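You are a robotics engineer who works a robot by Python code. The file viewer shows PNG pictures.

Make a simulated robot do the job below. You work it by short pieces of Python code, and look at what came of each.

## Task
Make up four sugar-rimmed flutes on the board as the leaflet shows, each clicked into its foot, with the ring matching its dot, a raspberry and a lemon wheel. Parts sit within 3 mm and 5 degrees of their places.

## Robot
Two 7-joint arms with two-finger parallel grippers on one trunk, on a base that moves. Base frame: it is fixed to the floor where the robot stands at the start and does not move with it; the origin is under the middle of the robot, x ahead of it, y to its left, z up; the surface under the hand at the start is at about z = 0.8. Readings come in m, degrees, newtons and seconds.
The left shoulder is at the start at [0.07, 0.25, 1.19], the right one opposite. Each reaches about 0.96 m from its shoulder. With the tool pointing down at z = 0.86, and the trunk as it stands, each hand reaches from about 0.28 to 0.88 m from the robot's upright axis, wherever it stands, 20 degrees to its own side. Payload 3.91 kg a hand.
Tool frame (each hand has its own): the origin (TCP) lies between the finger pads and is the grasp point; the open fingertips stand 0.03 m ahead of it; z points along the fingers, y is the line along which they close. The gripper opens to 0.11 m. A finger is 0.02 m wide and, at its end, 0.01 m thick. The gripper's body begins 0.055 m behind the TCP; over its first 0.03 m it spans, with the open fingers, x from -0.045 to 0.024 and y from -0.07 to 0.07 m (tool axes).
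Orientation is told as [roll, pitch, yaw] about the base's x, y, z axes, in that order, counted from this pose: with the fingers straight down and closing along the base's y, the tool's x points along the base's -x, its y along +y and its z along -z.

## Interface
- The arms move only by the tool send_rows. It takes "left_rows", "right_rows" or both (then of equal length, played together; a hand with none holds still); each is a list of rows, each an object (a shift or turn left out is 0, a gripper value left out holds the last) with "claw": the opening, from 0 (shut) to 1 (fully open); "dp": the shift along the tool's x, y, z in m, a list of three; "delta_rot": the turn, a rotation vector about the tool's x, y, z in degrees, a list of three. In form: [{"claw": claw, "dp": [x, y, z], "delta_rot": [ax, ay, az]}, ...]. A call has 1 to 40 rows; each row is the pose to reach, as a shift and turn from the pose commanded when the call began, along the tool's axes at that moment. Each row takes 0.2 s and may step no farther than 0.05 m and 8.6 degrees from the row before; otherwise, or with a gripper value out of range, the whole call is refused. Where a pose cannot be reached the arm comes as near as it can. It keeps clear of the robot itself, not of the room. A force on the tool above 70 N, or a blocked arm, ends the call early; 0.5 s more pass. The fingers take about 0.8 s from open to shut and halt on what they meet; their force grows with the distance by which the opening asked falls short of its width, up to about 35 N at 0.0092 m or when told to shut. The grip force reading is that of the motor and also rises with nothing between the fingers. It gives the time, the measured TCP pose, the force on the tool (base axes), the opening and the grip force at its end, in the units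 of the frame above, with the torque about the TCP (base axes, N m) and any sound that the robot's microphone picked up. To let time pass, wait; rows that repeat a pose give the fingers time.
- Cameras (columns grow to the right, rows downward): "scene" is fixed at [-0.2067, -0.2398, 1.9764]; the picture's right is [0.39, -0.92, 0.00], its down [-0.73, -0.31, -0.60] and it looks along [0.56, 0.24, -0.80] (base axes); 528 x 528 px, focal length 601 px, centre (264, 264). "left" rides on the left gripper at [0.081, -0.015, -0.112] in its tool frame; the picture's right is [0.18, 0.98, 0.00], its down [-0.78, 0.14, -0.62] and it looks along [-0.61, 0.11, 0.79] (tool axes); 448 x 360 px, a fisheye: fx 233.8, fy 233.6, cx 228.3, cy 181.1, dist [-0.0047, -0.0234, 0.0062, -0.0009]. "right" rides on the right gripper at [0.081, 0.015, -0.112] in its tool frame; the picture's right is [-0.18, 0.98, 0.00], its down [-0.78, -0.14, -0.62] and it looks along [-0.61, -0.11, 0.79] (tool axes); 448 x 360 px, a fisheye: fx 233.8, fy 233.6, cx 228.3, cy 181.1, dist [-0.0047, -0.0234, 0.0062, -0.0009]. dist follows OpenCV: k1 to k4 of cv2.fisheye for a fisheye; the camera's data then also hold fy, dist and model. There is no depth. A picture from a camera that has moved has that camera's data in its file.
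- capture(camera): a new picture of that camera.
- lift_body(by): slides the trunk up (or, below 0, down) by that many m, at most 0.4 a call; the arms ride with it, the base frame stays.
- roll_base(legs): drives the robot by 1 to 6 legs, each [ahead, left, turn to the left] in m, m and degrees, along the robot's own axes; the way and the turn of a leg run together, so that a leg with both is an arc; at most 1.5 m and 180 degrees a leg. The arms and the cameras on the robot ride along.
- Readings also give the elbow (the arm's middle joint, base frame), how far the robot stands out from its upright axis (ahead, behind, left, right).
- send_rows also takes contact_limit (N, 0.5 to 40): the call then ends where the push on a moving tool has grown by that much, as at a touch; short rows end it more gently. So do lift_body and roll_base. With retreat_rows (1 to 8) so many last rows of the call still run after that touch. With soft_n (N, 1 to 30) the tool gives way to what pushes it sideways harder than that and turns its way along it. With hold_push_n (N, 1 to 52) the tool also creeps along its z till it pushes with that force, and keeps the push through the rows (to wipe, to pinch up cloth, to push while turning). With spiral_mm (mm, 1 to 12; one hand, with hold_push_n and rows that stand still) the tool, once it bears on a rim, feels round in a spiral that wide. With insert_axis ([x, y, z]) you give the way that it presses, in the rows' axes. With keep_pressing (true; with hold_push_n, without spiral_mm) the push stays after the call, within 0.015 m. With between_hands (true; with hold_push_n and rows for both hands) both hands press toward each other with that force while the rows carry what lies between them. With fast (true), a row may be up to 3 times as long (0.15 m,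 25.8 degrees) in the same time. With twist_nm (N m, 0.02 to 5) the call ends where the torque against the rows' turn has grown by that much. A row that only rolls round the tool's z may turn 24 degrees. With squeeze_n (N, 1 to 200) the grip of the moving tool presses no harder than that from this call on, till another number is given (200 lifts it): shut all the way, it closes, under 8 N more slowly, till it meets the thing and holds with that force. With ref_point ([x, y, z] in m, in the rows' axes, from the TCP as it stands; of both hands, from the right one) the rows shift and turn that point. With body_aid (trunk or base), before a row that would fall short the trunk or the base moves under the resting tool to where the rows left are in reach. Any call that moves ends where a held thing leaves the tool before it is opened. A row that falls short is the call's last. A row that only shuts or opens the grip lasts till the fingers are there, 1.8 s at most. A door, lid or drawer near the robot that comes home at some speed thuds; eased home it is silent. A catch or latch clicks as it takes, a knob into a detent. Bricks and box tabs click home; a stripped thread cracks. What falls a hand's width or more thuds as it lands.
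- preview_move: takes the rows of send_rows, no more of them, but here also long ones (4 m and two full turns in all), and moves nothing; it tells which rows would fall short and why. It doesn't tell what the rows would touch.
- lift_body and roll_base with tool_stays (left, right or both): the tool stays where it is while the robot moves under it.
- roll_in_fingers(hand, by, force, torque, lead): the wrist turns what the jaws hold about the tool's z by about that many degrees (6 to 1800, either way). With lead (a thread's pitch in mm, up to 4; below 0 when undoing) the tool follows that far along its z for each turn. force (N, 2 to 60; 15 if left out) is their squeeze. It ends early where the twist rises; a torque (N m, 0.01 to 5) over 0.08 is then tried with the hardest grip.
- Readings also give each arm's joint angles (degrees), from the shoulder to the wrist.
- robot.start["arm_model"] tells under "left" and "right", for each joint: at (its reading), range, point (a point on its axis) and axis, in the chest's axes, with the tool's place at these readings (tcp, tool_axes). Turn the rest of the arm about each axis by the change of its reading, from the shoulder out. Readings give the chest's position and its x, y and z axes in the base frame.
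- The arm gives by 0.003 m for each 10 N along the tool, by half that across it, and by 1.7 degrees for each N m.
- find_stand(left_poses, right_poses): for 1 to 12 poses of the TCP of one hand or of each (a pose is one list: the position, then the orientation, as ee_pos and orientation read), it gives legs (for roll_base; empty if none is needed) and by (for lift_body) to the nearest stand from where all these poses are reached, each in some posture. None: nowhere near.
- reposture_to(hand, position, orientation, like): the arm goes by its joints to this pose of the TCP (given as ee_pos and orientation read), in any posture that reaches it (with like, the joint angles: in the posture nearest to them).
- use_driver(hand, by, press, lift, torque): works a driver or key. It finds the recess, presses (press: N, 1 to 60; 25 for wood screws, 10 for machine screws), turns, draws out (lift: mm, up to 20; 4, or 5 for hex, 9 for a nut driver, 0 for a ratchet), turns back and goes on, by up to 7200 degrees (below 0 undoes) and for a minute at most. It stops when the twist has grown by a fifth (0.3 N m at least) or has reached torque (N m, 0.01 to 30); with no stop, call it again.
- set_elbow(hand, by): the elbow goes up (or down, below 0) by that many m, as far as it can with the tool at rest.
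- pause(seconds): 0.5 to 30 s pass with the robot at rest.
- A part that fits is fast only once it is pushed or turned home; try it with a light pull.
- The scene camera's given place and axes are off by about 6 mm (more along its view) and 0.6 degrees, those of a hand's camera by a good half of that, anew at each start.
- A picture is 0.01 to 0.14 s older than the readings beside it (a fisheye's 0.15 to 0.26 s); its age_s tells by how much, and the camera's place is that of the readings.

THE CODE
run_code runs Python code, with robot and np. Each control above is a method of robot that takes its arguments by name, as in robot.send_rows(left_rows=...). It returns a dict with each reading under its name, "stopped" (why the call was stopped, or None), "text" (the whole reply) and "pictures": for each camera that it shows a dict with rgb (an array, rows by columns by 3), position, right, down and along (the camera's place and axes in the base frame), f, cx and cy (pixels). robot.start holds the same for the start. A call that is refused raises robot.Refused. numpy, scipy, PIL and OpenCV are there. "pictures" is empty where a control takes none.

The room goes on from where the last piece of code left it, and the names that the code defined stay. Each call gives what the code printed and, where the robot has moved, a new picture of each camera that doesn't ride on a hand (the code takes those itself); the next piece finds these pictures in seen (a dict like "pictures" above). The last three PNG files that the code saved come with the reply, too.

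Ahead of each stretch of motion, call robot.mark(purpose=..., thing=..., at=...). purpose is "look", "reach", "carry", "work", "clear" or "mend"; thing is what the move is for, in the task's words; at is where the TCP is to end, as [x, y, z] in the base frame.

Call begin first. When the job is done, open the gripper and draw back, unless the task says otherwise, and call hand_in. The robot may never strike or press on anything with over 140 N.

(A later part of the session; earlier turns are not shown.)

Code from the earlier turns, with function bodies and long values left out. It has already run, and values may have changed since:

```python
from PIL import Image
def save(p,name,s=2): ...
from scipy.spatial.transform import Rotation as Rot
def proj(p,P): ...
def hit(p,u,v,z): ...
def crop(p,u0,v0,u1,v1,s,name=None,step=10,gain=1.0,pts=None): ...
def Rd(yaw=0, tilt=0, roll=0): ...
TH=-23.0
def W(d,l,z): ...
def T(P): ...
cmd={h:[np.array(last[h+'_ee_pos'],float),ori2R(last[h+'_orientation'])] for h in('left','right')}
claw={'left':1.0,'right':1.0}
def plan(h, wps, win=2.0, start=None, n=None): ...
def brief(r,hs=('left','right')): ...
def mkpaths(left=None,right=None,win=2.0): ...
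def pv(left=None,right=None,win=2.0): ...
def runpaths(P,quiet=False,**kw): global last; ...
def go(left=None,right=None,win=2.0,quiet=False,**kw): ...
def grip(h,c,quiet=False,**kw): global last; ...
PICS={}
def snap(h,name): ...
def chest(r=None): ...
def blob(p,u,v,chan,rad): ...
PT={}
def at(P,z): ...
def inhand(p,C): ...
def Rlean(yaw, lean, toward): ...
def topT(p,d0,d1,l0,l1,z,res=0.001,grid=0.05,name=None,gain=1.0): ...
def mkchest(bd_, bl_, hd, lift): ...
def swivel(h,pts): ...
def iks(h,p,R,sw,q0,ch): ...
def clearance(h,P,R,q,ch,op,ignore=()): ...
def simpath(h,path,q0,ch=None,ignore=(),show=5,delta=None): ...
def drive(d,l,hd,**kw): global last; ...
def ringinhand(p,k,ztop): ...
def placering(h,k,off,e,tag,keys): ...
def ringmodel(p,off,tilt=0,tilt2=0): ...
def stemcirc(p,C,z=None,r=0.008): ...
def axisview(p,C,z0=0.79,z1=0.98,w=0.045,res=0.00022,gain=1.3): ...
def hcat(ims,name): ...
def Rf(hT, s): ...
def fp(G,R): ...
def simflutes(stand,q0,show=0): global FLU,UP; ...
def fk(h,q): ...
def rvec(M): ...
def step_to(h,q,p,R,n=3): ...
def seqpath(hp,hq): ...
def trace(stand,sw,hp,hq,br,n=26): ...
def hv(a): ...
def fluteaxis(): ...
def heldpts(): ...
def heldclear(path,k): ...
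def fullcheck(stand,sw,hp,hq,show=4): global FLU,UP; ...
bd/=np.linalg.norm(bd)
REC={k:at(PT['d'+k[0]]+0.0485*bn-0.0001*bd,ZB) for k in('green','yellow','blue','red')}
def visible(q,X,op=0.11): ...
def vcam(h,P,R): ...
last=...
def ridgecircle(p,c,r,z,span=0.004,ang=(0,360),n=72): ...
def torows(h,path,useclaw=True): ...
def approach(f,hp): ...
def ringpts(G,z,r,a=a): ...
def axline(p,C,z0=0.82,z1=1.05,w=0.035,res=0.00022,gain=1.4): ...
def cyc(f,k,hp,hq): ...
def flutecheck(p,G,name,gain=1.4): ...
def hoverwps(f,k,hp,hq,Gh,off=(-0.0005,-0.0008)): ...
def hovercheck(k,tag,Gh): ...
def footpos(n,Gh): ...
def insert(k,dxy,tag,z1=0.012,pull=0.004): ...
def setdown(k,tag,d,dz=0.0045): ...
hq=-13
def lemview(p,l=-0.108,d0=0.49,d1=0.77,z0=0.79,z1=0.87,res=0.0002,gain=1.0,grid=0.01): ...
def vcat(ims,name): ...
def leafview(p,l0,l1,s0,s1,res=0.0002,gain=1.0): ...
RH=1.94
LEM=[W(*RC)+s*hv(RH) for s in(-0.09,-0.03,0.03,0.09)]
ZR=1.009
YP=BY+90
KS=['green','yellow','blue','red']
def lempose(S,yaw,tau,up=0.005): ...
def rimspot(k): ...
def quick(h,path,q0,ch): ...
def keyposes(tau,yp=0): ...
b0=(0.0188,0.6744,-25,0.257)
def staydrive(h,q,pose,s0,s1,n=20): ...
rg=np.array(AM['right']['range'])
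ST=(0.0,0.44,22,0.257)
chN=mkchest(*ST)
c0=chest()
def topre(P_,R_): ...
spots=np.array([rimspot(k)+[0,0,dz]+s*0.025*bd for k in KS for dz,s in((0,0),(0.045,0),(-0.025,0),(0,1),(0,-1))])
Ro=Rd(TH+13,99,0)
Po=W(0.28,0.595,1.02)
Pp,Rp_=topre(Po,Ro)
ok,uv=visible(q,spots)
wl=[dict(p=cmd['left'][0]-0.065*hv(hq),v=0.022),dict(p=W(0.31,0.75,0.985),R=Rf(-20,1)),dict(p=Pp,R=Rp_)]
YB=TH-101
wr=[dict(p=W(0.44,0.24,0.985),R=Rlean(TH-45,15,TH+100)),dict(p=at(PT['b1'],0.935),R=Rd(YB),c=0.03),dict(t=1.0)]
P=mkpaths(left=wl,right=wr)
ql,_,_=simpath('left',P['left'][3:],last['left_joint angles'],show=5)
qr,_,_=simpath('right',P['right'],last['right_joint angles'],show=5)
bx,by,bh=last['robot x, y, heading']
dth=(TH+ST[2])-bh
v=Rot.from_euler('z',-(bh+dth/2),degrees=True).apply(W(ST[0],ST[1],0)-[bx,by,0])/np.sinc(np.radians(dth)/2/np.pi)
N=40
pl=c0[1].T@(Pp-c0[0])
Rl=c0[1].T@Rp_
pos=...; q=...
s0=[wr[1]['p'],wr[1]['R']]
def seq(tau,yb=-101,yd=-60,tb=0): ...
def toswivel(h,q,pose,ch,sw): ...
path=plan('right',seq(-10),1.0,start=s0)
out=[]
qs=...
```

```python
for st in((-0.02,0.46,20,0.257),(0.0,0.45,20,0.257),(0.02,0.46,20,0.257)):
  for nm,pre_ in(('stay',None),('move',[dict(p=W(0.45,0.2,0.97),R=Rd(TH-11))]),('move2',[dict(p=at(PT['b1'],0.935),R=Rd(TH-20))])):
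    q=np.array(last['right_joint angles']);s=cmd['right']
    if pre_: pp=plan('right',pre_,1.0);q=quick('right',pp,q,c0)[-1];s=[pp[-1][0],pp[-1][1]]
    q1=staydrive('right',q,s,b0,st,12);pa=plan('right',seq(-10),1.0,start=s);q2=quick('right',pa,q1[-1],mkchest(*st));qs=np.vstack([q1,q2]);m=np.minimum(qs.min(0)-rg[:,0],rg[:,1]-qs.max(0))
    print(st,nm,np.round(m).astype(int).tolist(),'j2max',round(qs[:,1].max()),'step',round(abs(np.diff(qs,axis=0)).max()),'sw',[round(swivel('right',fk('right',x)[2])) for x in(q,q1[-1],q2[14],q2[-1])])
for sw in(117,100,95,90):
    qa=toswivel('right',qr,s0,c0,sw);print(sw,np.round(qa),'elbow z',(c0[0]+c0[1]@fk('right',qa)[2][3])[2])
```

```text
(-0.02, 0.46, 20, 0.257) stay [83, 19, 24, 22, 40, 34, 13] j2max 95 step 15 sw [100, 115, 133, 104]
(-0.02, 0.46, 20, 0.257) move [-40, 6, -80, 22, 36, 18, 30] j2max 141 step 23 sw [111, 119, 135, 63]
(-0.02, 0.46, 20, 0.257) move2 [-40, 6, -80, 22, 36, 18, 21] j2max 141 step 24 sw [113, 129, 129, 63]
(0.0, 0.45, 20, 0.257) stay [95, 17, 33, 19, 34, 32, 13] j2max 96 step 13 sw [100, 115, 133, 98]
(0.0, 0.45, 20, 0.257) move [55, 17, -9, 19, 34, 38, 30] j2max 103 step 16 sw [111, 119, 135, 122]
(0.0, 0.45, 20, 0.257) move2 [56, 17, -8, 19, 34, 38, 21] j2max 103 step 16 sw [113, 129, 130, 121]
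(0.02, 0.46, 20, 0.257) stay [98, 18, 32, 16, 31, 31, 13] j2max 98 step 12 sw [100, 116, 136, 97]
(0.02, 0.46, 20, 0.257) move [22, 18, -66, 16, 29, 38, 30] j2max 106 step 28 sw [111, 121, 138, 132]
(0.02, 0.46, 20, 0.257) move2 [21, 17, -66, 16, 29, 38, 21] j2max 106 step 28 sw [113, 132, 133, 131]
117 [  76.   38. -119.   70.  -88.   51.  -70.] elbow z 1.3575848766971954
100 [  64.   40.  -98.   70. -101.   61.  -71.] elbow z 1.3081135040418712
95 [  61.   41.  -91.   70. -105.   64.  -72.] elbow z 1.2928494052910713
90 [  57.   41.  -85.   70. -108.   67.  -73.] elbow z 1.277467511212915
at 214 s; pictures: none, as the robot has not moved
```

```python
ST=(-0.01,0.455,20,0.257);chN=mkchest(*ST)
Ro=Rd(TH+13,99,0);Po=W(0.28,0.597,1.02);Pp,Rp_=topre(Po,Ro);print(T(Pp))
wl=[dict(p=cmd['left'][0]-0.065*hv(hq),v=0.022),dict(p=W(0.31,0.75,0.985),R=Rf(-20,1)),dict(p=Pp,R=Rp_),dict(t=1.0)]
P=mkpaths(left=wl,right=wr)
ql,_,_=simpath('left',P['left'][3:],last['left_joint angles'],show=5)
r=pv(left=wl,right=wr);assert 'short' not in r['text']
robot.mark(purpose='reach',thing='raspberry',at=[float(x) for x in wr[1]['p']])
r=runpaths(P)
print('swivel',swivel('right',fk('right',last['right_joint angles'])[2]))
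pR=snap('right','R60');pL=snap('left','L60');save(pR,'a.png');save(pL,'b.png')
```

```text
[0.3255 0.5722 1.0198]
left rows 13 margin (29, 'j6', 1) end q [ -11.   24.  -66.  105. -107.  -64.  106.] swivel -3  clear: ['finger-up_red 0.014@0', 'finger-up_blue 0.040@7', 'cam-table 0.045@0', 'finger-up_yellow 0.047@11', 'cam-board 0.070@0']
rows 16 every row is in reach
t 218.4 stopped None
left p [0.5239 0.3983 1.0192] T [0.3266 0.5713 1.0192] ori [-179.1, -80.9, 123.5] err mm [ 0.7 -1.2 -0.6] deg 0.50 
   F [0.3, -1.1, -0.4] tq [0.02, -0.01, 0.02] open 0.0748 grip 0.1 q [-11.6, 23.5, -66.2, 105.1, -107.4, -64.4, 107.1] elbowT [0.1917 1.0301 1.0821]
right p [ 0.4522 -0.0825  0.9328] T [0.4485 0.1007 0.9328] ori [-0.2, 0.3, -124.3] err mm [-4.  -2.2 -2.2] deg 0.47 
   F [0.1, 0.3, 0.4] tq [-0.02, 0.0, 0.05] open 0.0303 grip 0.0 q [75.0, 38.8, -117.3, 70.4, -89.2, 51.6, -69.8] elbowT [0.157  0.0751 1.357 ]
  >> left joints allow a turn about the tool's z of: [310.0, -60.0]
  >> right joints allow a turn about the tool's z of: [240.0, -100.0]
  ** left joints allow a turn about the tool's z of [310.0, -60.0]
  ** right joints allow a turn about the tool's z of [240.0, -100.0]
swivel 115.62184157662877
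at 218 s; pictures: scene, a.png, b.png
```

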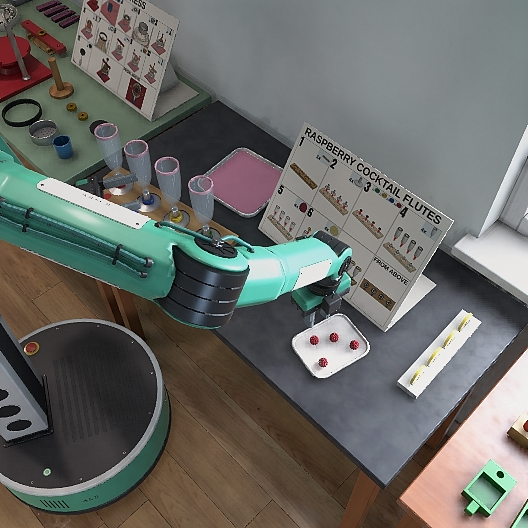

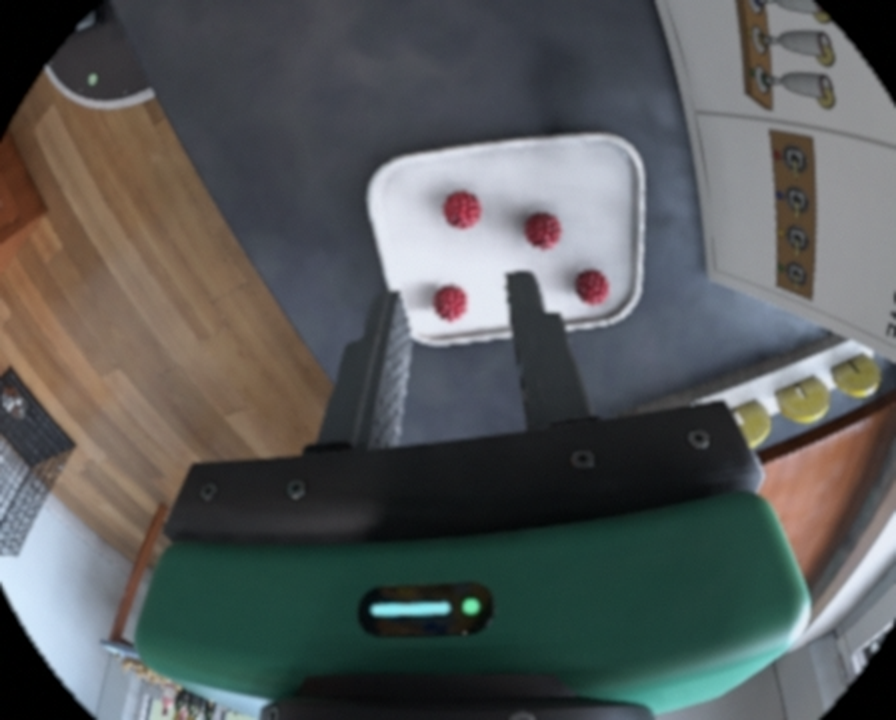

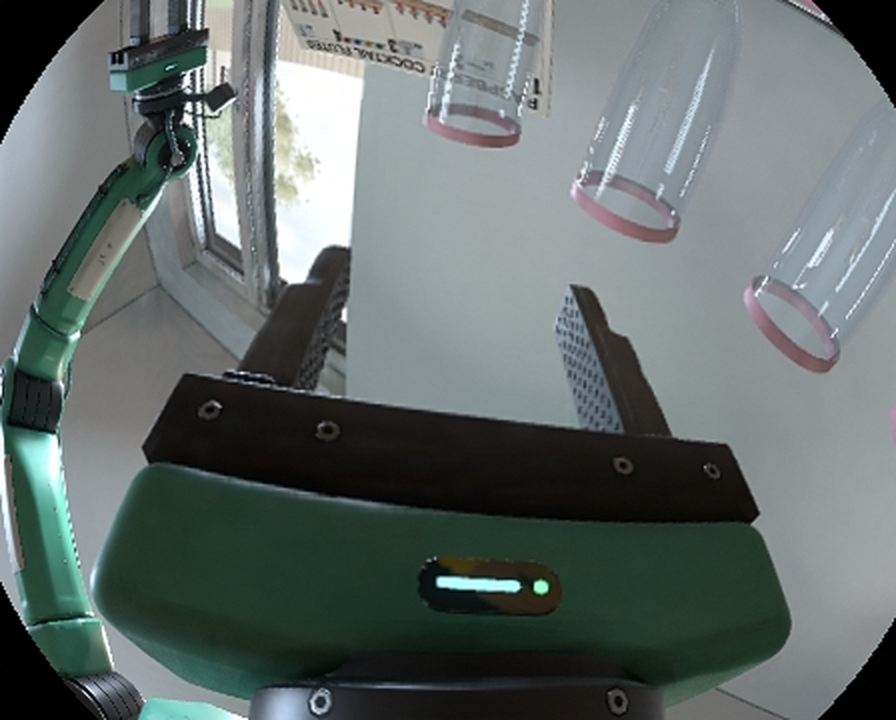

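```python
robot.mark(purpose='reach',thing='raspberry',at=[float(x) for x in wr[1]['p']])
last=robot.set_elbow(hand='right',by=-0.065);brief(last,['right']);print('swivel',swivel('right',fk('right',last['right_joint angles'])[2]))
if not last['stopped']:
    drive(ST[0],ST[1],ST[2],tool_stays='right')
    print('swivel',swivel('right',fk('right',last['right_joint angles'])[2]))
pR=snap('right','R61');pL=snap('left','L61');save(pR,'a.png');save(pL,'b.png')
```

```text
t 219.6 stopped None
right p [ 0.4527 -0.0819  0.9363] T [0.4487 0.1015 0.9363] ori [-0.3, 0.3, -124.3] err mm [-3.5 -1.6  1.3] deg 0.52 
   F [-1.3, 0.0, -0.1] tq [-0.03, 0.0, -0.03] open 0.0303 grip 0.0 q [61.5, 41.7, -92.2, 70.7, -104.0, 63.3, -71.3] elbowT [0.1173 0.0763 1.2999]
swivel 96.10013747922426
leg [-0.0197 -0.2262] 45.0
t 226.6 stopped None
left p [0.4949 0.4459 1.0193] T [0.2813 0.6038 1.0193] ori [-178.9, -80.7, 169.6] err mm [0. 0. 0.] deg 0.00 
   F [-0.3, -0.1, -0.6] tq [0.02, -0.02, -0.01] open 0.0748 grip 0.1 q [-11.5, 23.6, -66.1, 105.2, -107.2, -64.3, 107.1] elbowT [-0.1432  0.8246  1.0808]
right p [ 0.4617 -0.0786  0.9346] T [0.4557 0.108  0.9346] ori [-0.1, 0.0, -123.2] err mm [0. 0. 0.] deg 0.00 
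   F [-0.2, 0.5, 0.3] tq [0.04, -0.02, -0.03] open 0.0303 grip 0.1 q [40.6, 83.6, -94.2, 111.7, -122.2, 44.6, -16.9] elbowT [ 0.3249 -0.106   1.3982]
base T [-0.0106  0.4585] 20.8
swivel 124.82389415490022
at 227 s; pictures: scene, a.png, b.png
```

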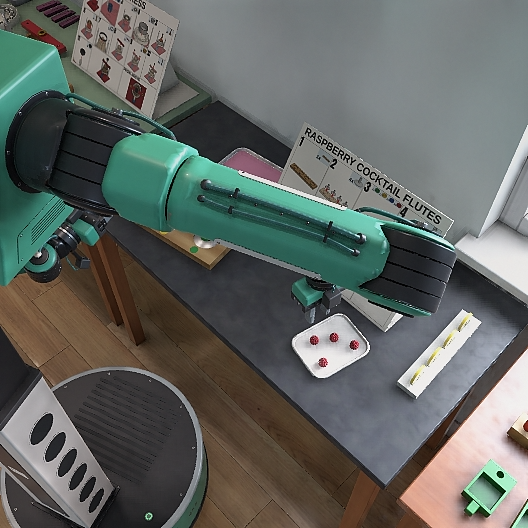

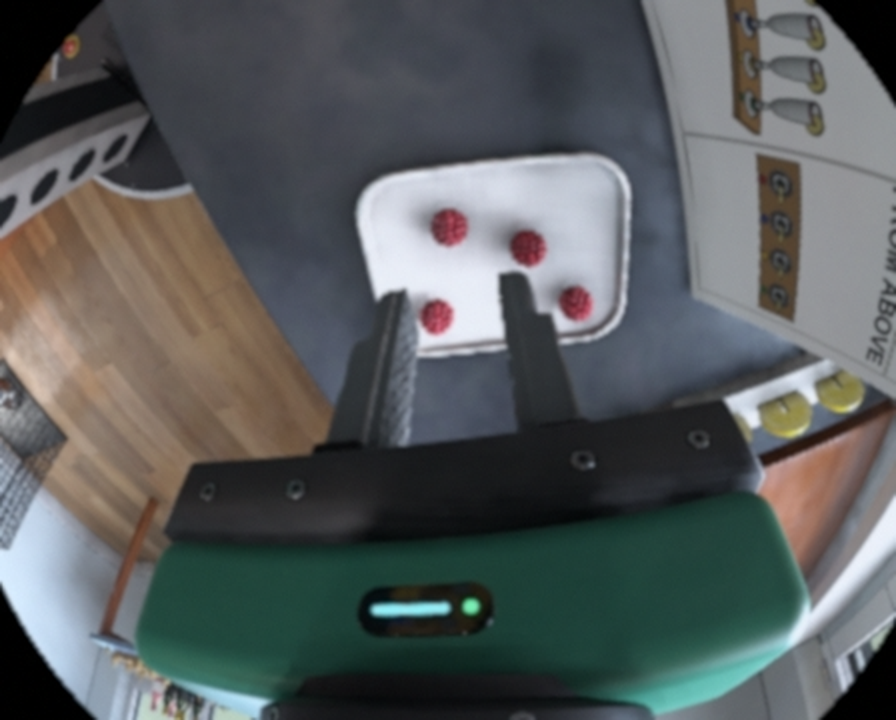

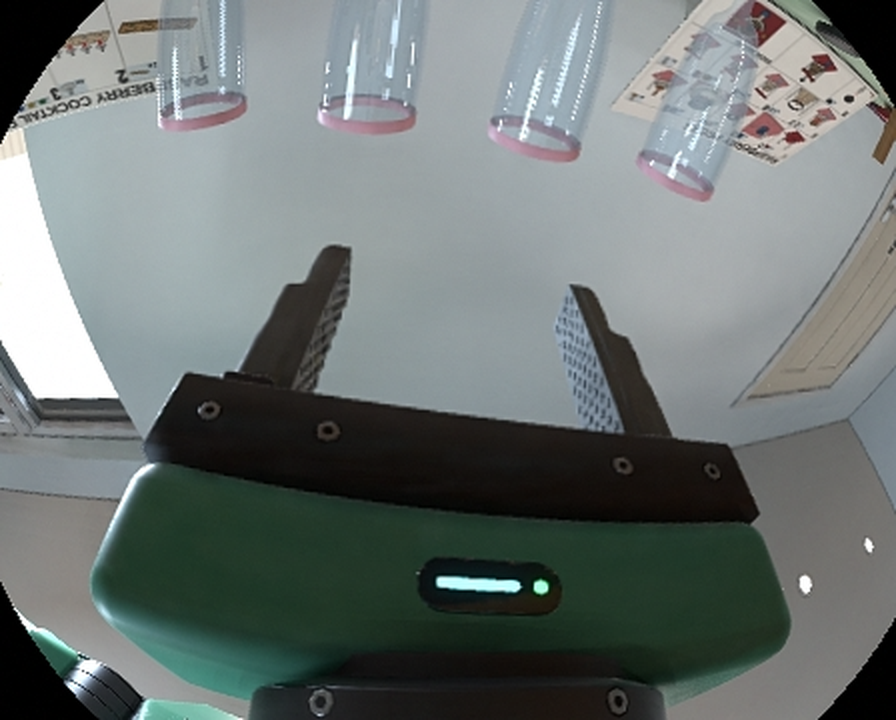

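```python
def berrypos(p,k,z=0.812):
    uv=proj(p,PT[k]);rad=0.0102/np.linalg.norm(PT[k]-p['position'])*p['f']*1.35
    u,v=blob(p,uv[0],uv[1],[2,-1,-1],rad);return hit(p,u,v,z),(u,v)
for n in('R60','R61'):
    for k in('b1','b2','b3','b4'): print(n,k,np.round((berrypos(PICS[n],k)[0]-PT[k])*1000,1))
topT(PICS['R61'],0.38,0.57,-0.02,0.16,0.808,0.0002,0.02,'a.png')
def rimpts(C,r=0.028,z0=0,z1=-0.006,n=36):
    t=np.linspace(0,2*np.pi,n,endpoint=False);c=np.c_[np.cos(t),np.sin(t),0*t]*r;return np.vstack([C+c+[0,0,z0],C+c+[0,0,z1]])
ims=[]
for n in('L60','L61'):
    p=PICS[n];row=[]
    for k in KS:
        C=at(REC[k],ZR);uv=proj(p,C)
        if 30<uv[0]<420: u,v=int(uv[0]),int(uv[1]);row.append(crop(p,u-35,max(v-28,0),u+35,v+28,5,pts=proj(p,rimpts(C))))
    hcat(row,'t.png');ims.append(Image.open('t.png').copy())
vcat(ims,'b.png')
import os;os.remove('t.png')
```

```text
R60 b1 [0.7 0.1 0.1]
R60 b2 [0.6 0.8 0.1]
R60 b3 [0.6 0.5 0. ]
R60 b4 [1.1 0.9 0.1]
R61 b1 [-1.8  0.   0.1]
R61 b2 [-2.   0.8  0.1]
R61 b3 [-2.5  0.5  0. ]
R61 b4 [-2.2  1.2  0.1]
at 227 s; pictures: a.png, b.png
```

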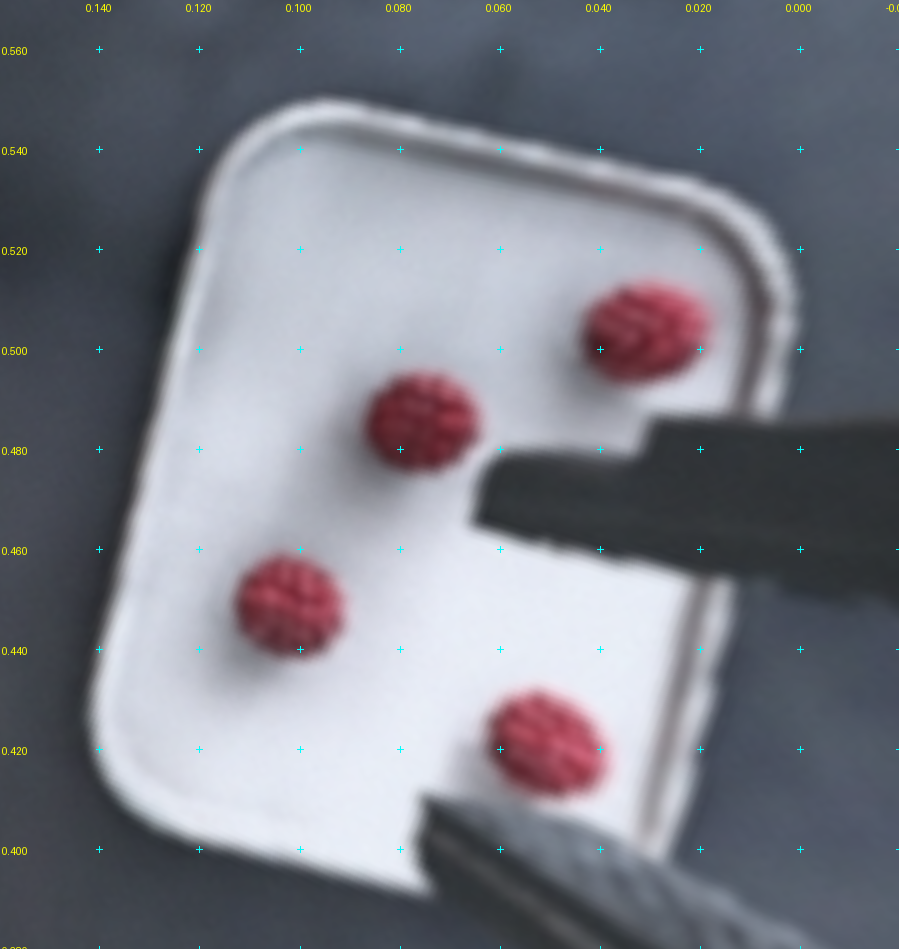

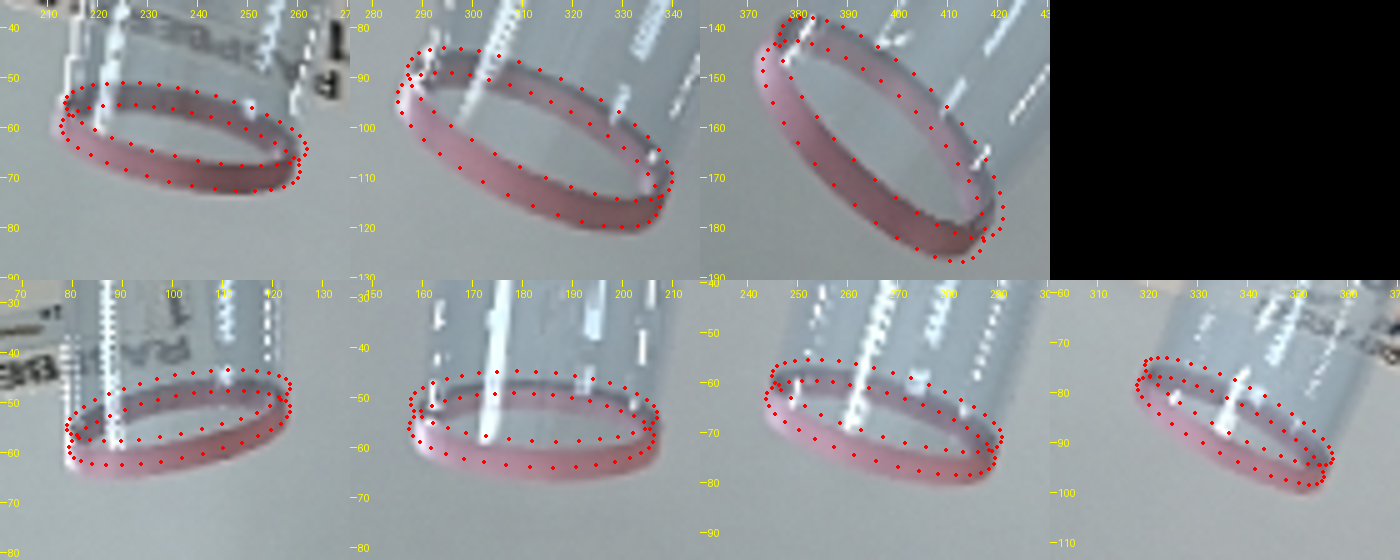

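```python
cmd['right']=[PICS['R61']['bp'][0].copy(),PICS['R61']['bp'][1].copy()]
path=plan('right',seq(-10),1.0);qs=quick('right',path,last['right_joint angles'],chest());print(np.round(np.minimum(qs.min(0)-rg[:,0],rg[:,1]-qs.max(0))),qs[:,1].max(),abs(np.diff(qs,axis=0)).max())
RB_=Rd(YB);BOFF=np.array([-0.0012,0.0005,0])
def bdown(k,off=BOFF): 
    B=PT[k]+off;return [dict(p=at(B,0.862),R=RB_,v=0.03,c=0.031),dict(p=at(B,0.843),v=0.014),dict(p=at(B,0.8365),v=0.006),dict(t=0.8)]
robot.mark(purpose='reach',thing='raspberry',at=[float(x) for x in at(PT['b1'],0.8365)])
r=go(right=bdown('b1'))
pR=snap('right','R62');print('inhand',inhand(pR,PT['b1']),inhand(pR,berrypos(pR,'b1')[0]))
crop(pR,150,70,330,230,5,'a.png',pts=proj(pR,PT['b1']))
```

```text
[ 97.  19.  49.  20.  38.  26. 136.] 95.94020300875091 13.757981091833067
t 228.8 stopped None
right p [ 0.4557 -0.0787  0.8361] T [0.4502 0.1056 0.8361] ori [-0.3, 0.0, -123.7] err mm [ 0.7  1.1 -0.4] deg 0.42 
   F [0.0, -0.8, -0.4] tq [-0.03, 0.03, -0.02] open 0.0303 grip 0.1 q [33.8, 73.0, -95.8, 97.9, -126.8, 36.4, -13.6] elbowT [ 0.3494 -0.0794  1.3351]
  >> right joints allow a turn about the tool's z of: [190.0, -180.0]
  ** right joints allow a turn about the tool's z of [190.0, -180.0]
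inhand [-0.0012  0.0015  0.0243] [0.     0.001  0.0243]
at 229 s; pictures: scene, a.png
```

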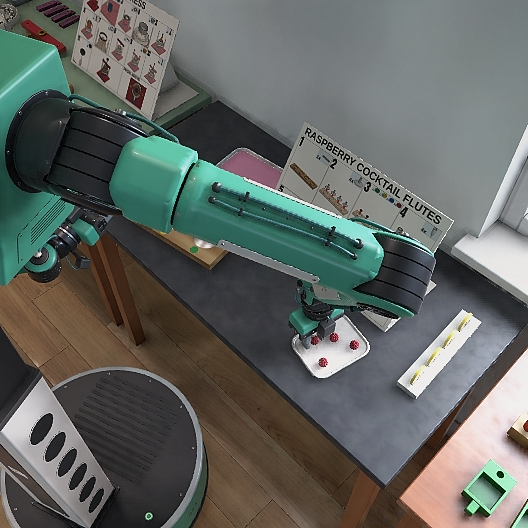

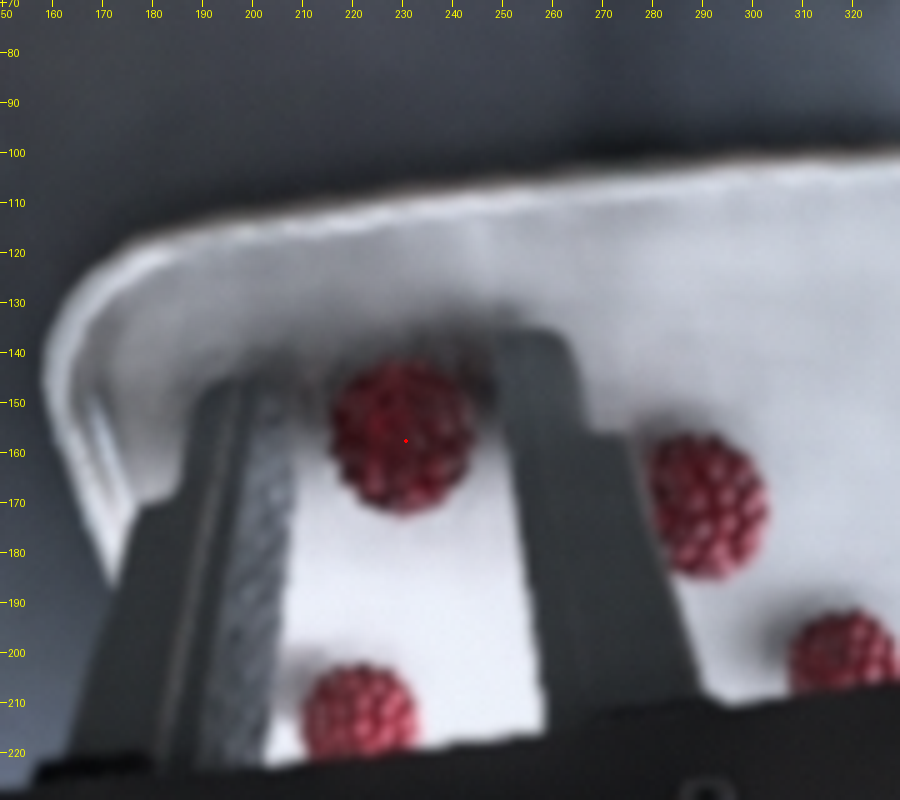

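```python
r=grip('right',0,squeeze_n=2)
pR=snap('right','R63');print('inhand',inhand(pR,berrypos(pR,'b1')[0]))
crop(pR,150,70,330,230,5,'a.png')
def bcarry(k,yd=-60):
    Rk=Rd(TH+yd);c=T(REC[k]);p0=cmd['right'][0]
    w=[dict(p=at(p0,0.865),v=0.02),dict(p=W(T(p0)[0]+0.01,0.22,0.99),R=Rd(TH-92)),dict(p=W(0.49,0.385,1.085),R=Rd(TH-78))]
    if k!='green': w+=[dict(p=at(REC[k]-0.045*bd,1.085),R=Rk)]
    return w+[dict(p=at(REC[k],1.066),R=Rk,v=0.03),dict(p=at(REC[k],1.044),v=0.010),dict(t=1.0)]
w=bcarry('red');P=mkpaths(right=w);simpath('right',P['right'],last['right_joint angles'],show=8);r=pv(right=w)
```

```text
t 230.2 stopped None
right p [ 0.4553 -0.0788  0.8358] T [0.4499 0.1054 0.8358] ori [0.0, 0.3, -124.1] err mm [ 0.3  1.  -0.7] deg 0.32 
   F [-0.1, -0.6, 0.6] tq [-0.01, -0.02, -0.02] open 0.0181 grip 5.1 q [33.5, 73.1, -95.6, 98.0, -127.3, 35.9, -12.9] elbowT [ 0.3495 -0.0788  1.3303]
  >> right joints allow a turn about the tool's z of: [190.0, -180.0]
  ** left_mean force [-0.05, -0.1, -0.05]
  ** right_mean force [0.06, 0.01, 0.08]
  ** right joints allow a turn about the tool's z of [190.0, -180.0]
inhand [-0.0013  0.0002  0.0237]
right rows 25 margin (19, 'j2', 22) end q [  63.   -4.  -88.   74. -116.   86.  -21.] swivel 71  clear: ['finger-up_red 0.004@23', 'finger-table 0.011@0', 'finger-up_blue 0.036@19', 'finger-up_green 0.045@11', 'finger-up_yellow 0.045@13', 'body-up_blue 0.089@23', 'body-up_red 0.089@23', 'body-table 0.096@0']
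rows 25 every row is in reach
at 230 s; pictures: scene, a.png
```

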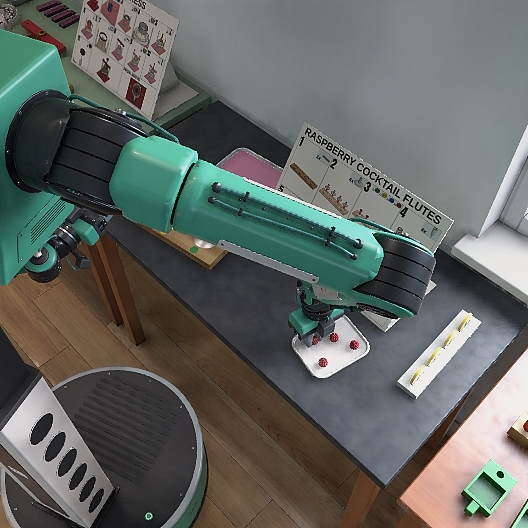

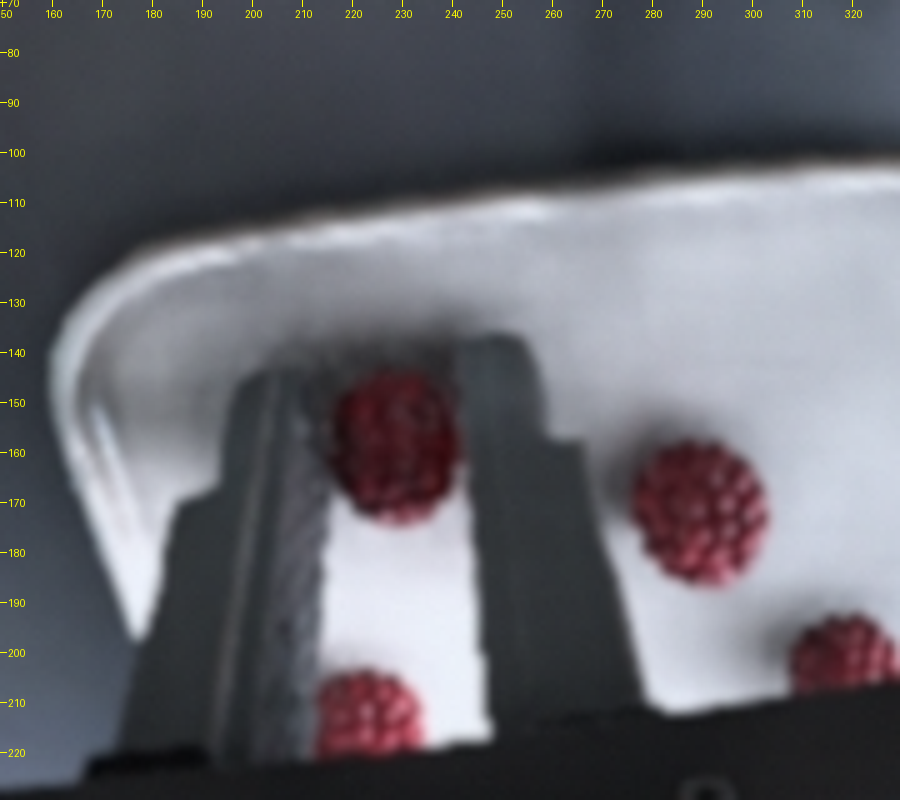

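```python
robot.mark(purpose='carry',thing='raspberry',at=[float(x) for x in w[-2]['p']])
r=runpaths(P)
def dropcheck(k,tag):
    pR=snap('right','R'+tag);pL=snap('left','L'+tag);C=at(REC[k],ZR)
    uv=proj(pL,C);u,v=int(uv[0]),int(uv[1])
    hcat([crop(pR,160,90,310,230,5,pts=proj(pR,rimpts(C,0.028,0,0))),crop(pL,u-45,max(v-40,0),u+45,v+60,7,pts=proj(pL,rimpts(C,0.028,0.002,-0.004))).rotate(180)],'a.png')
    print('rim centre in hand',inhand(pR,C))
dropcheck('red','64')
```

```text
t 235.9 stopped None
right p [0.6948 0.5557 1.0449] T [0.4224 0.783  1.0449] ori [0.2, -0.1, -83.0] err mm [2.3 1.6 0.9] deg 0.22 
   F [0.8, -1.2, 1.3] tq [-0.02, -0.01, 0.01] open 0.018 grip 4.2 q [64.6, -3.3, -90.0, 75.3, -115.3, 85.2, -19.5] elbowT [0.4686 0.4168 1.275 ]
  >> right joints allow a turn about the tool's z of: [210.0, -150.0]
  ** right joints allow a turn about the tool's z of [210.0, -150.0]
rim centre in hand [-0.0014 -0.0025  0.0356]
at 236 s; pictures: scene, a.png
```

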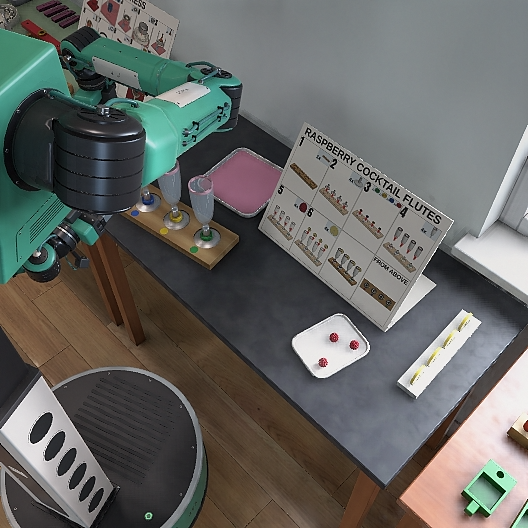

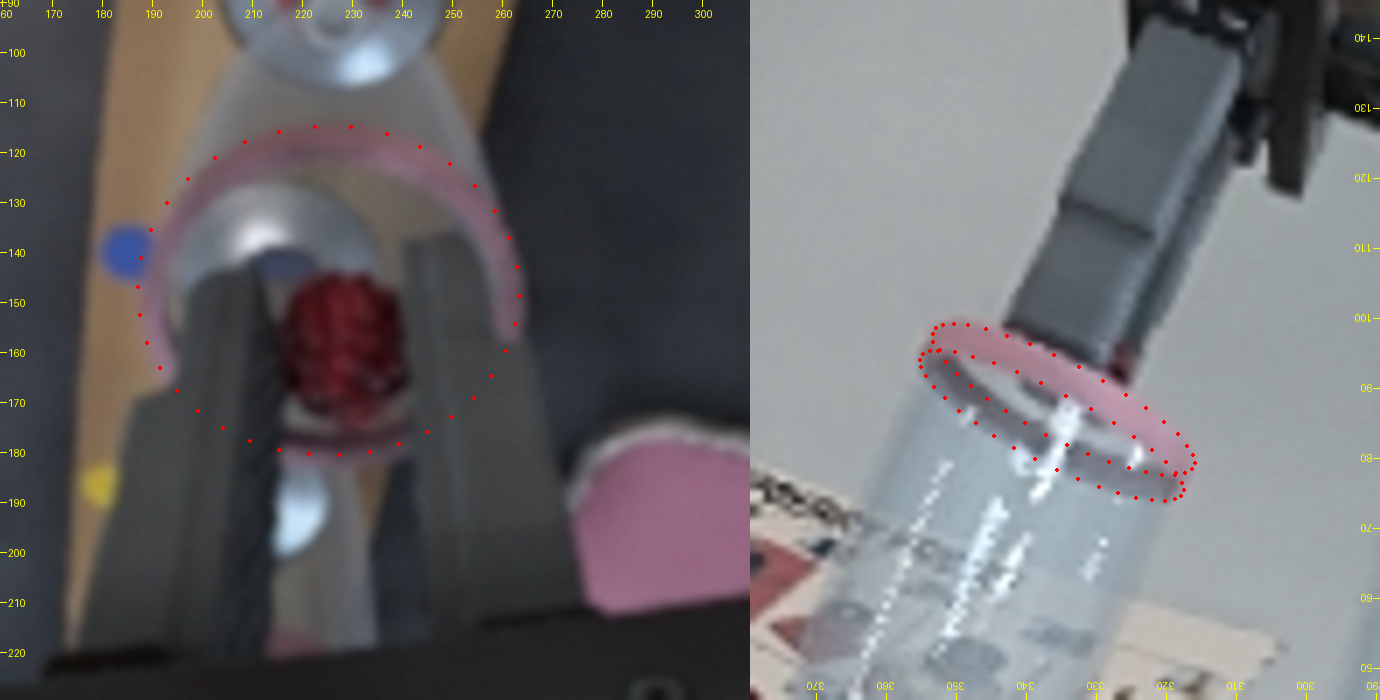

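```python
def release(k,tag,dz=0.004):
    p=PICS['R'+tag];d=at(REC[k],0)-at(p['bp'][0],0);c=cmd['right'][0]+0.9*d-[0,0,dz];R_=cmd['right'][1]
    r=runpaths({'right':[(c,R_,claw['right'])]},True)
    robot.mark(purpose='clear',thing='raspberry',at=[float(x) for x in c])
    r=grip('right',0.0245)
    pR=snap('right','Rr'+tag);pL=snap('left','Lr'+tag);save(pR,'a.png');save(pL,'b.png')
release('red','64')
```

```text
t 237.1 stopped None
right p [0.6912 0.5543 1.04  ] T [0.4197 0.7803 1.04  ] ori [0.1, -0.1, -83.0] err mm [ 0.6  1.7 -0. ] deg 0.14 
   F [-0.5, -0.3, 0.6] tq [0.0, -0.05, 0.03] open 0.0245 grip 0.0 q [64.3, -3.1, -90.3, 75.7, -115.5, 85.0, -19.2] elbowT [0.4672 0.4137 1.2751]
  >> right joints allow a turn about the tool's z of: [210.0, -150.0]
  >> heard: thud
  ** left_mean force [0.08, -0.09, -0.16]
  ** right_mean force [0.3, 0.06, 0.07]
  ** right joints allow a turn about the tool's z of [210.0, -150.0]
  ** heard thud
at 237 s; pictures: scene, a.png, b.png
```

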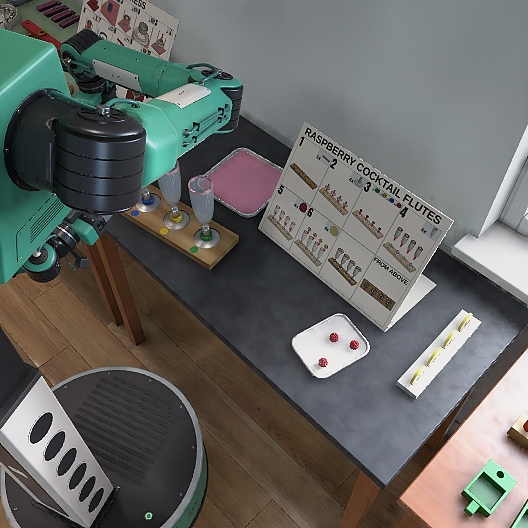

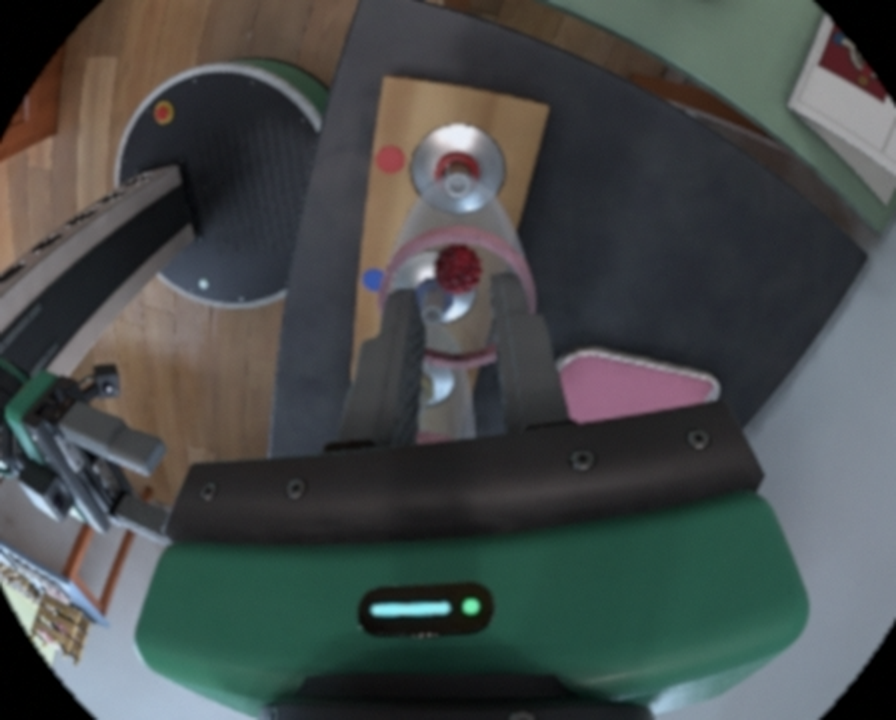

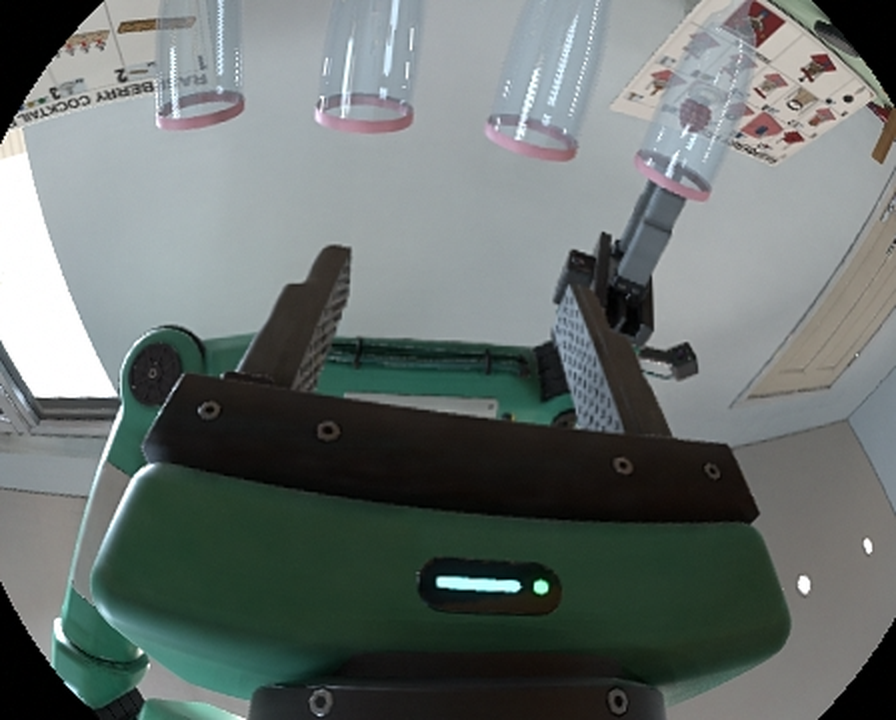

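```python
def breturn(k,b):
    B=PT[b];w=[dict(p=at(cmd['right'][0],1.075),v=0.025)]
    if k!='green': w+=[dict(p=at(REC[k]-0.045*bd,1.085))]
    return w+[dict(p=W(0.49,0.385,1.085),R=Rd(TH-78),c=0.030),dict(p=W(T(B)[0]+0.005,T(B)[1]+0.12,0.98),R=Rd(TH-94)),dict(p=at(B+BOFF,0.895),R=RB_)]+[dict(x,c=0.030) for x in bdown(b)]
def fetch(k,b,tag):
    w=breturn(k,b);P=mkpaths(right=w);simpath('right',P['right'][2:],last['right_joint angles'],show=5)
    r=pv(right=w);assert 'short' not in r['text']
    robot.mark(purpose='reach',thing='raspberry',at=[float(x) for x in w[-2]['p']])
    r=runpaths(P)
    pR=snap('right','R'+tag);pL=snap('left','L'+tag);ih=inhand(pR,berrypos(pR,b)[0]);print('inhand',inhand(pR,PT[b]),ih)
    crop(pR,150,70,330,230,5,'a.png',pts=proj(pR,PT[b]));crop(pL,60,0,400,120,4,'b.png',gain=1.2);return ih
ih=fetch('red','b2','65')
```

```text
right rows 24 margin (22, 'j4', 10) end q [  37.   73.  -97.   91. -116.   34.  -25.] swivel 131  clear: ['finger-table 0.007@23', 'finger-up_blue 0.038@0', 'finger-up_red 0.038@0', 'finger-up_green 0.045@8', 'finger-up_yellow 0.045@3']
rows 26 every row is in reach
t 243.4 stopped None
right p [ 0.4792 -0.1177  0.8365] T [0.4871 0.0789 0.8365] ori [0.0, 0.1, -124.0] err mm [ 1.   0.7 -0. ] deg 0.10 
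   F [0.1, -0.5, -0.4] tq [0.03, -0.03, 0.0] open 0.0302 grip 0.1 q [35.9, 73.2, -95.5, 92.0, -117.4, 34.9, -24.1] elbowT [ 0.3525 -0.079   1.3348]
  >> right joints allow a turn about the tool's z of: [200.0, -150.0]
  >> heard: thud
  ** right joints allow a turn about the tool's z of [200.0, -150.0]
  ** heard thud
inhand [-0.001   0.0009  0.0247] [0.0002 0.0004 0.0246]
at 243 s; pictures: scene, a.png, b.png
```

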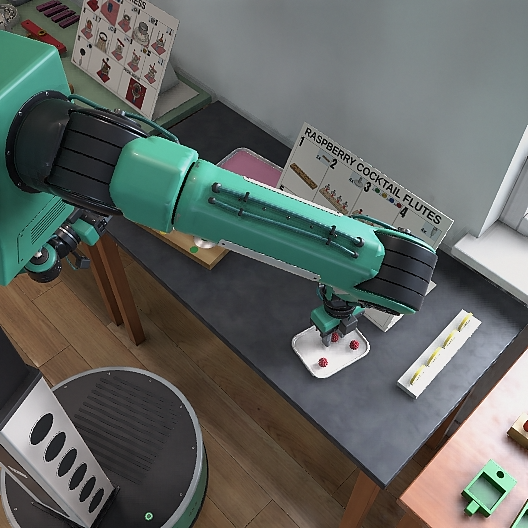

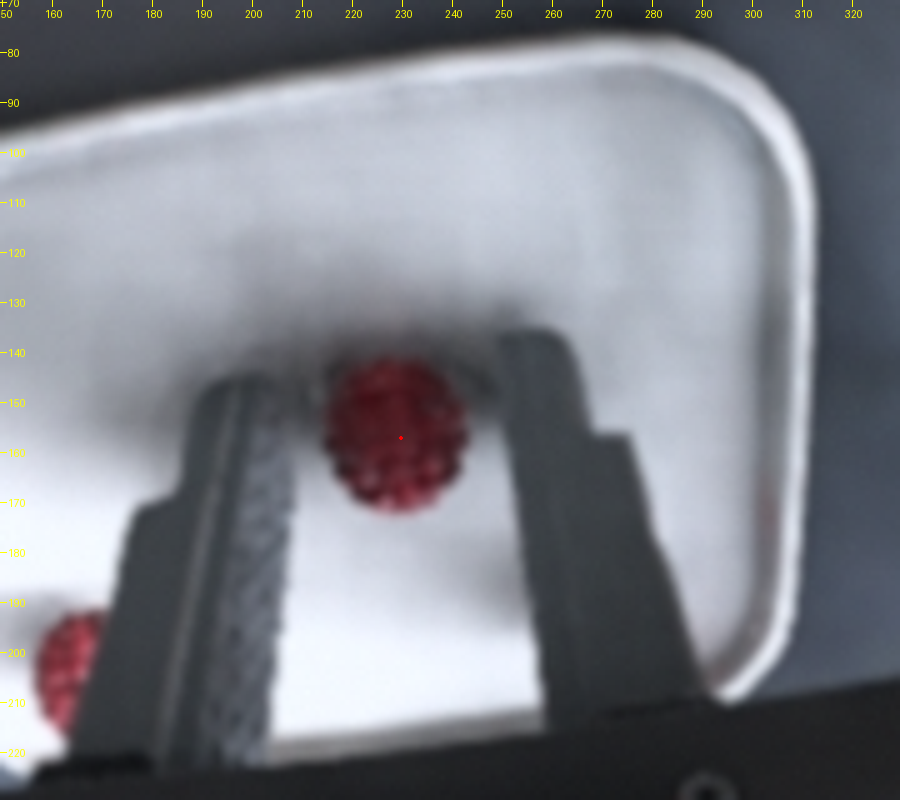

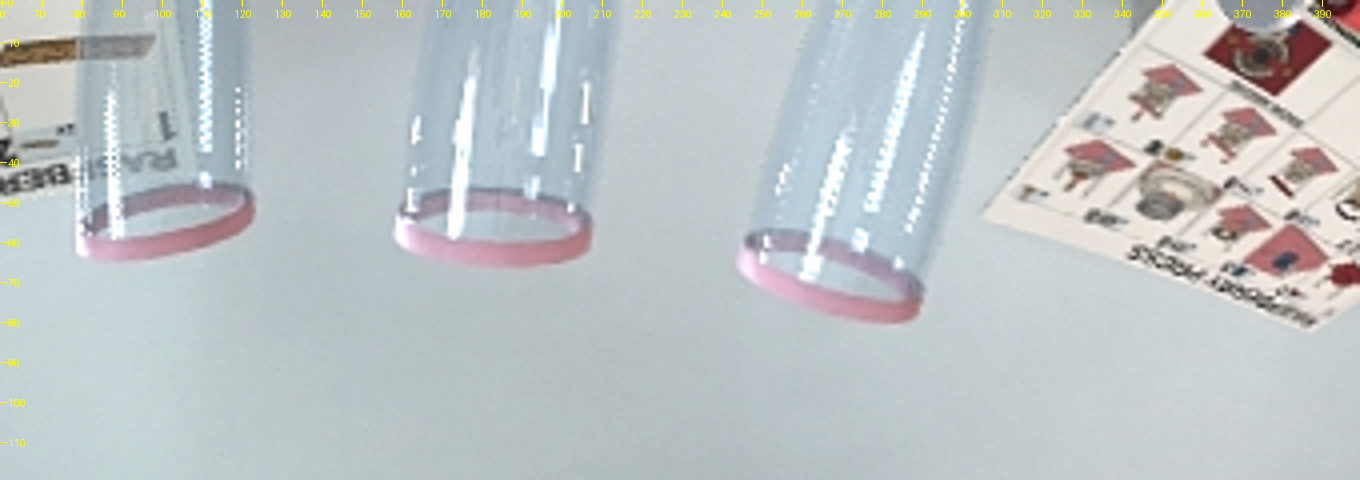

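```python
pS=snap('scene','S66');pL=snap('left','L66');pR=snap('right','R66')
save(pS,'a.png');save(pL,'b.png');save(pR,'c.png')
print(last['text'])
```

```text
time_s: 243.4
left_ee_pos: [0.4957, 0.4456, 1.0206]
left_orientation: [-178.8, -81.0, 169.7]
left_wrist_force: [-0.4, 0.2, -0.4]
left_ft_torque: [-0.03, -0.03, 0.0]
left_opening: 0.0748
left_grip_force: 0.1
left_joint angles: [-11.5, 23.6, -66.1, 105.4, -107.2, -64.3, 107.0]
left_elbow: [0.1909, 0.8184, 1.0798]
right_ee_pos: [0.4792, -0.1177, 0.8365]
right_orientation: [0.0, 0.1, -124.0]
right_wrist_force: [0.1, -0.5, -0.4]
right_ft_torque: [0.03, -0.03, 0.0]
right_opening: 0.0302
right_grip_force: 0.1
right_joint angles: [35.9, 73.2, -95.5, 92.0, -117.4, 34.9, -24.1]
right_elbow: [0.2936, -0.2104, 1.3348]
right joints allow a turn about the tool's z of: [200.0, -150.0]
trunk travel left (down, up): [-0.882, 0.058]
robot x, y, heading: [0.1694, 0.4263, -2.2]
stands out: [0.408, 0.29, 0.469, 0.696]
chest position: [0.1733, 0.422, 1.4471]
chest axes: [[0.9993, -0.0387, -0.0014], [0.0387, 0.9993, 0.0015], [0.0014, -0.0015, 1.0]]
heard: thud
at 243 s; pictures: a.png, b.png, c.png
```

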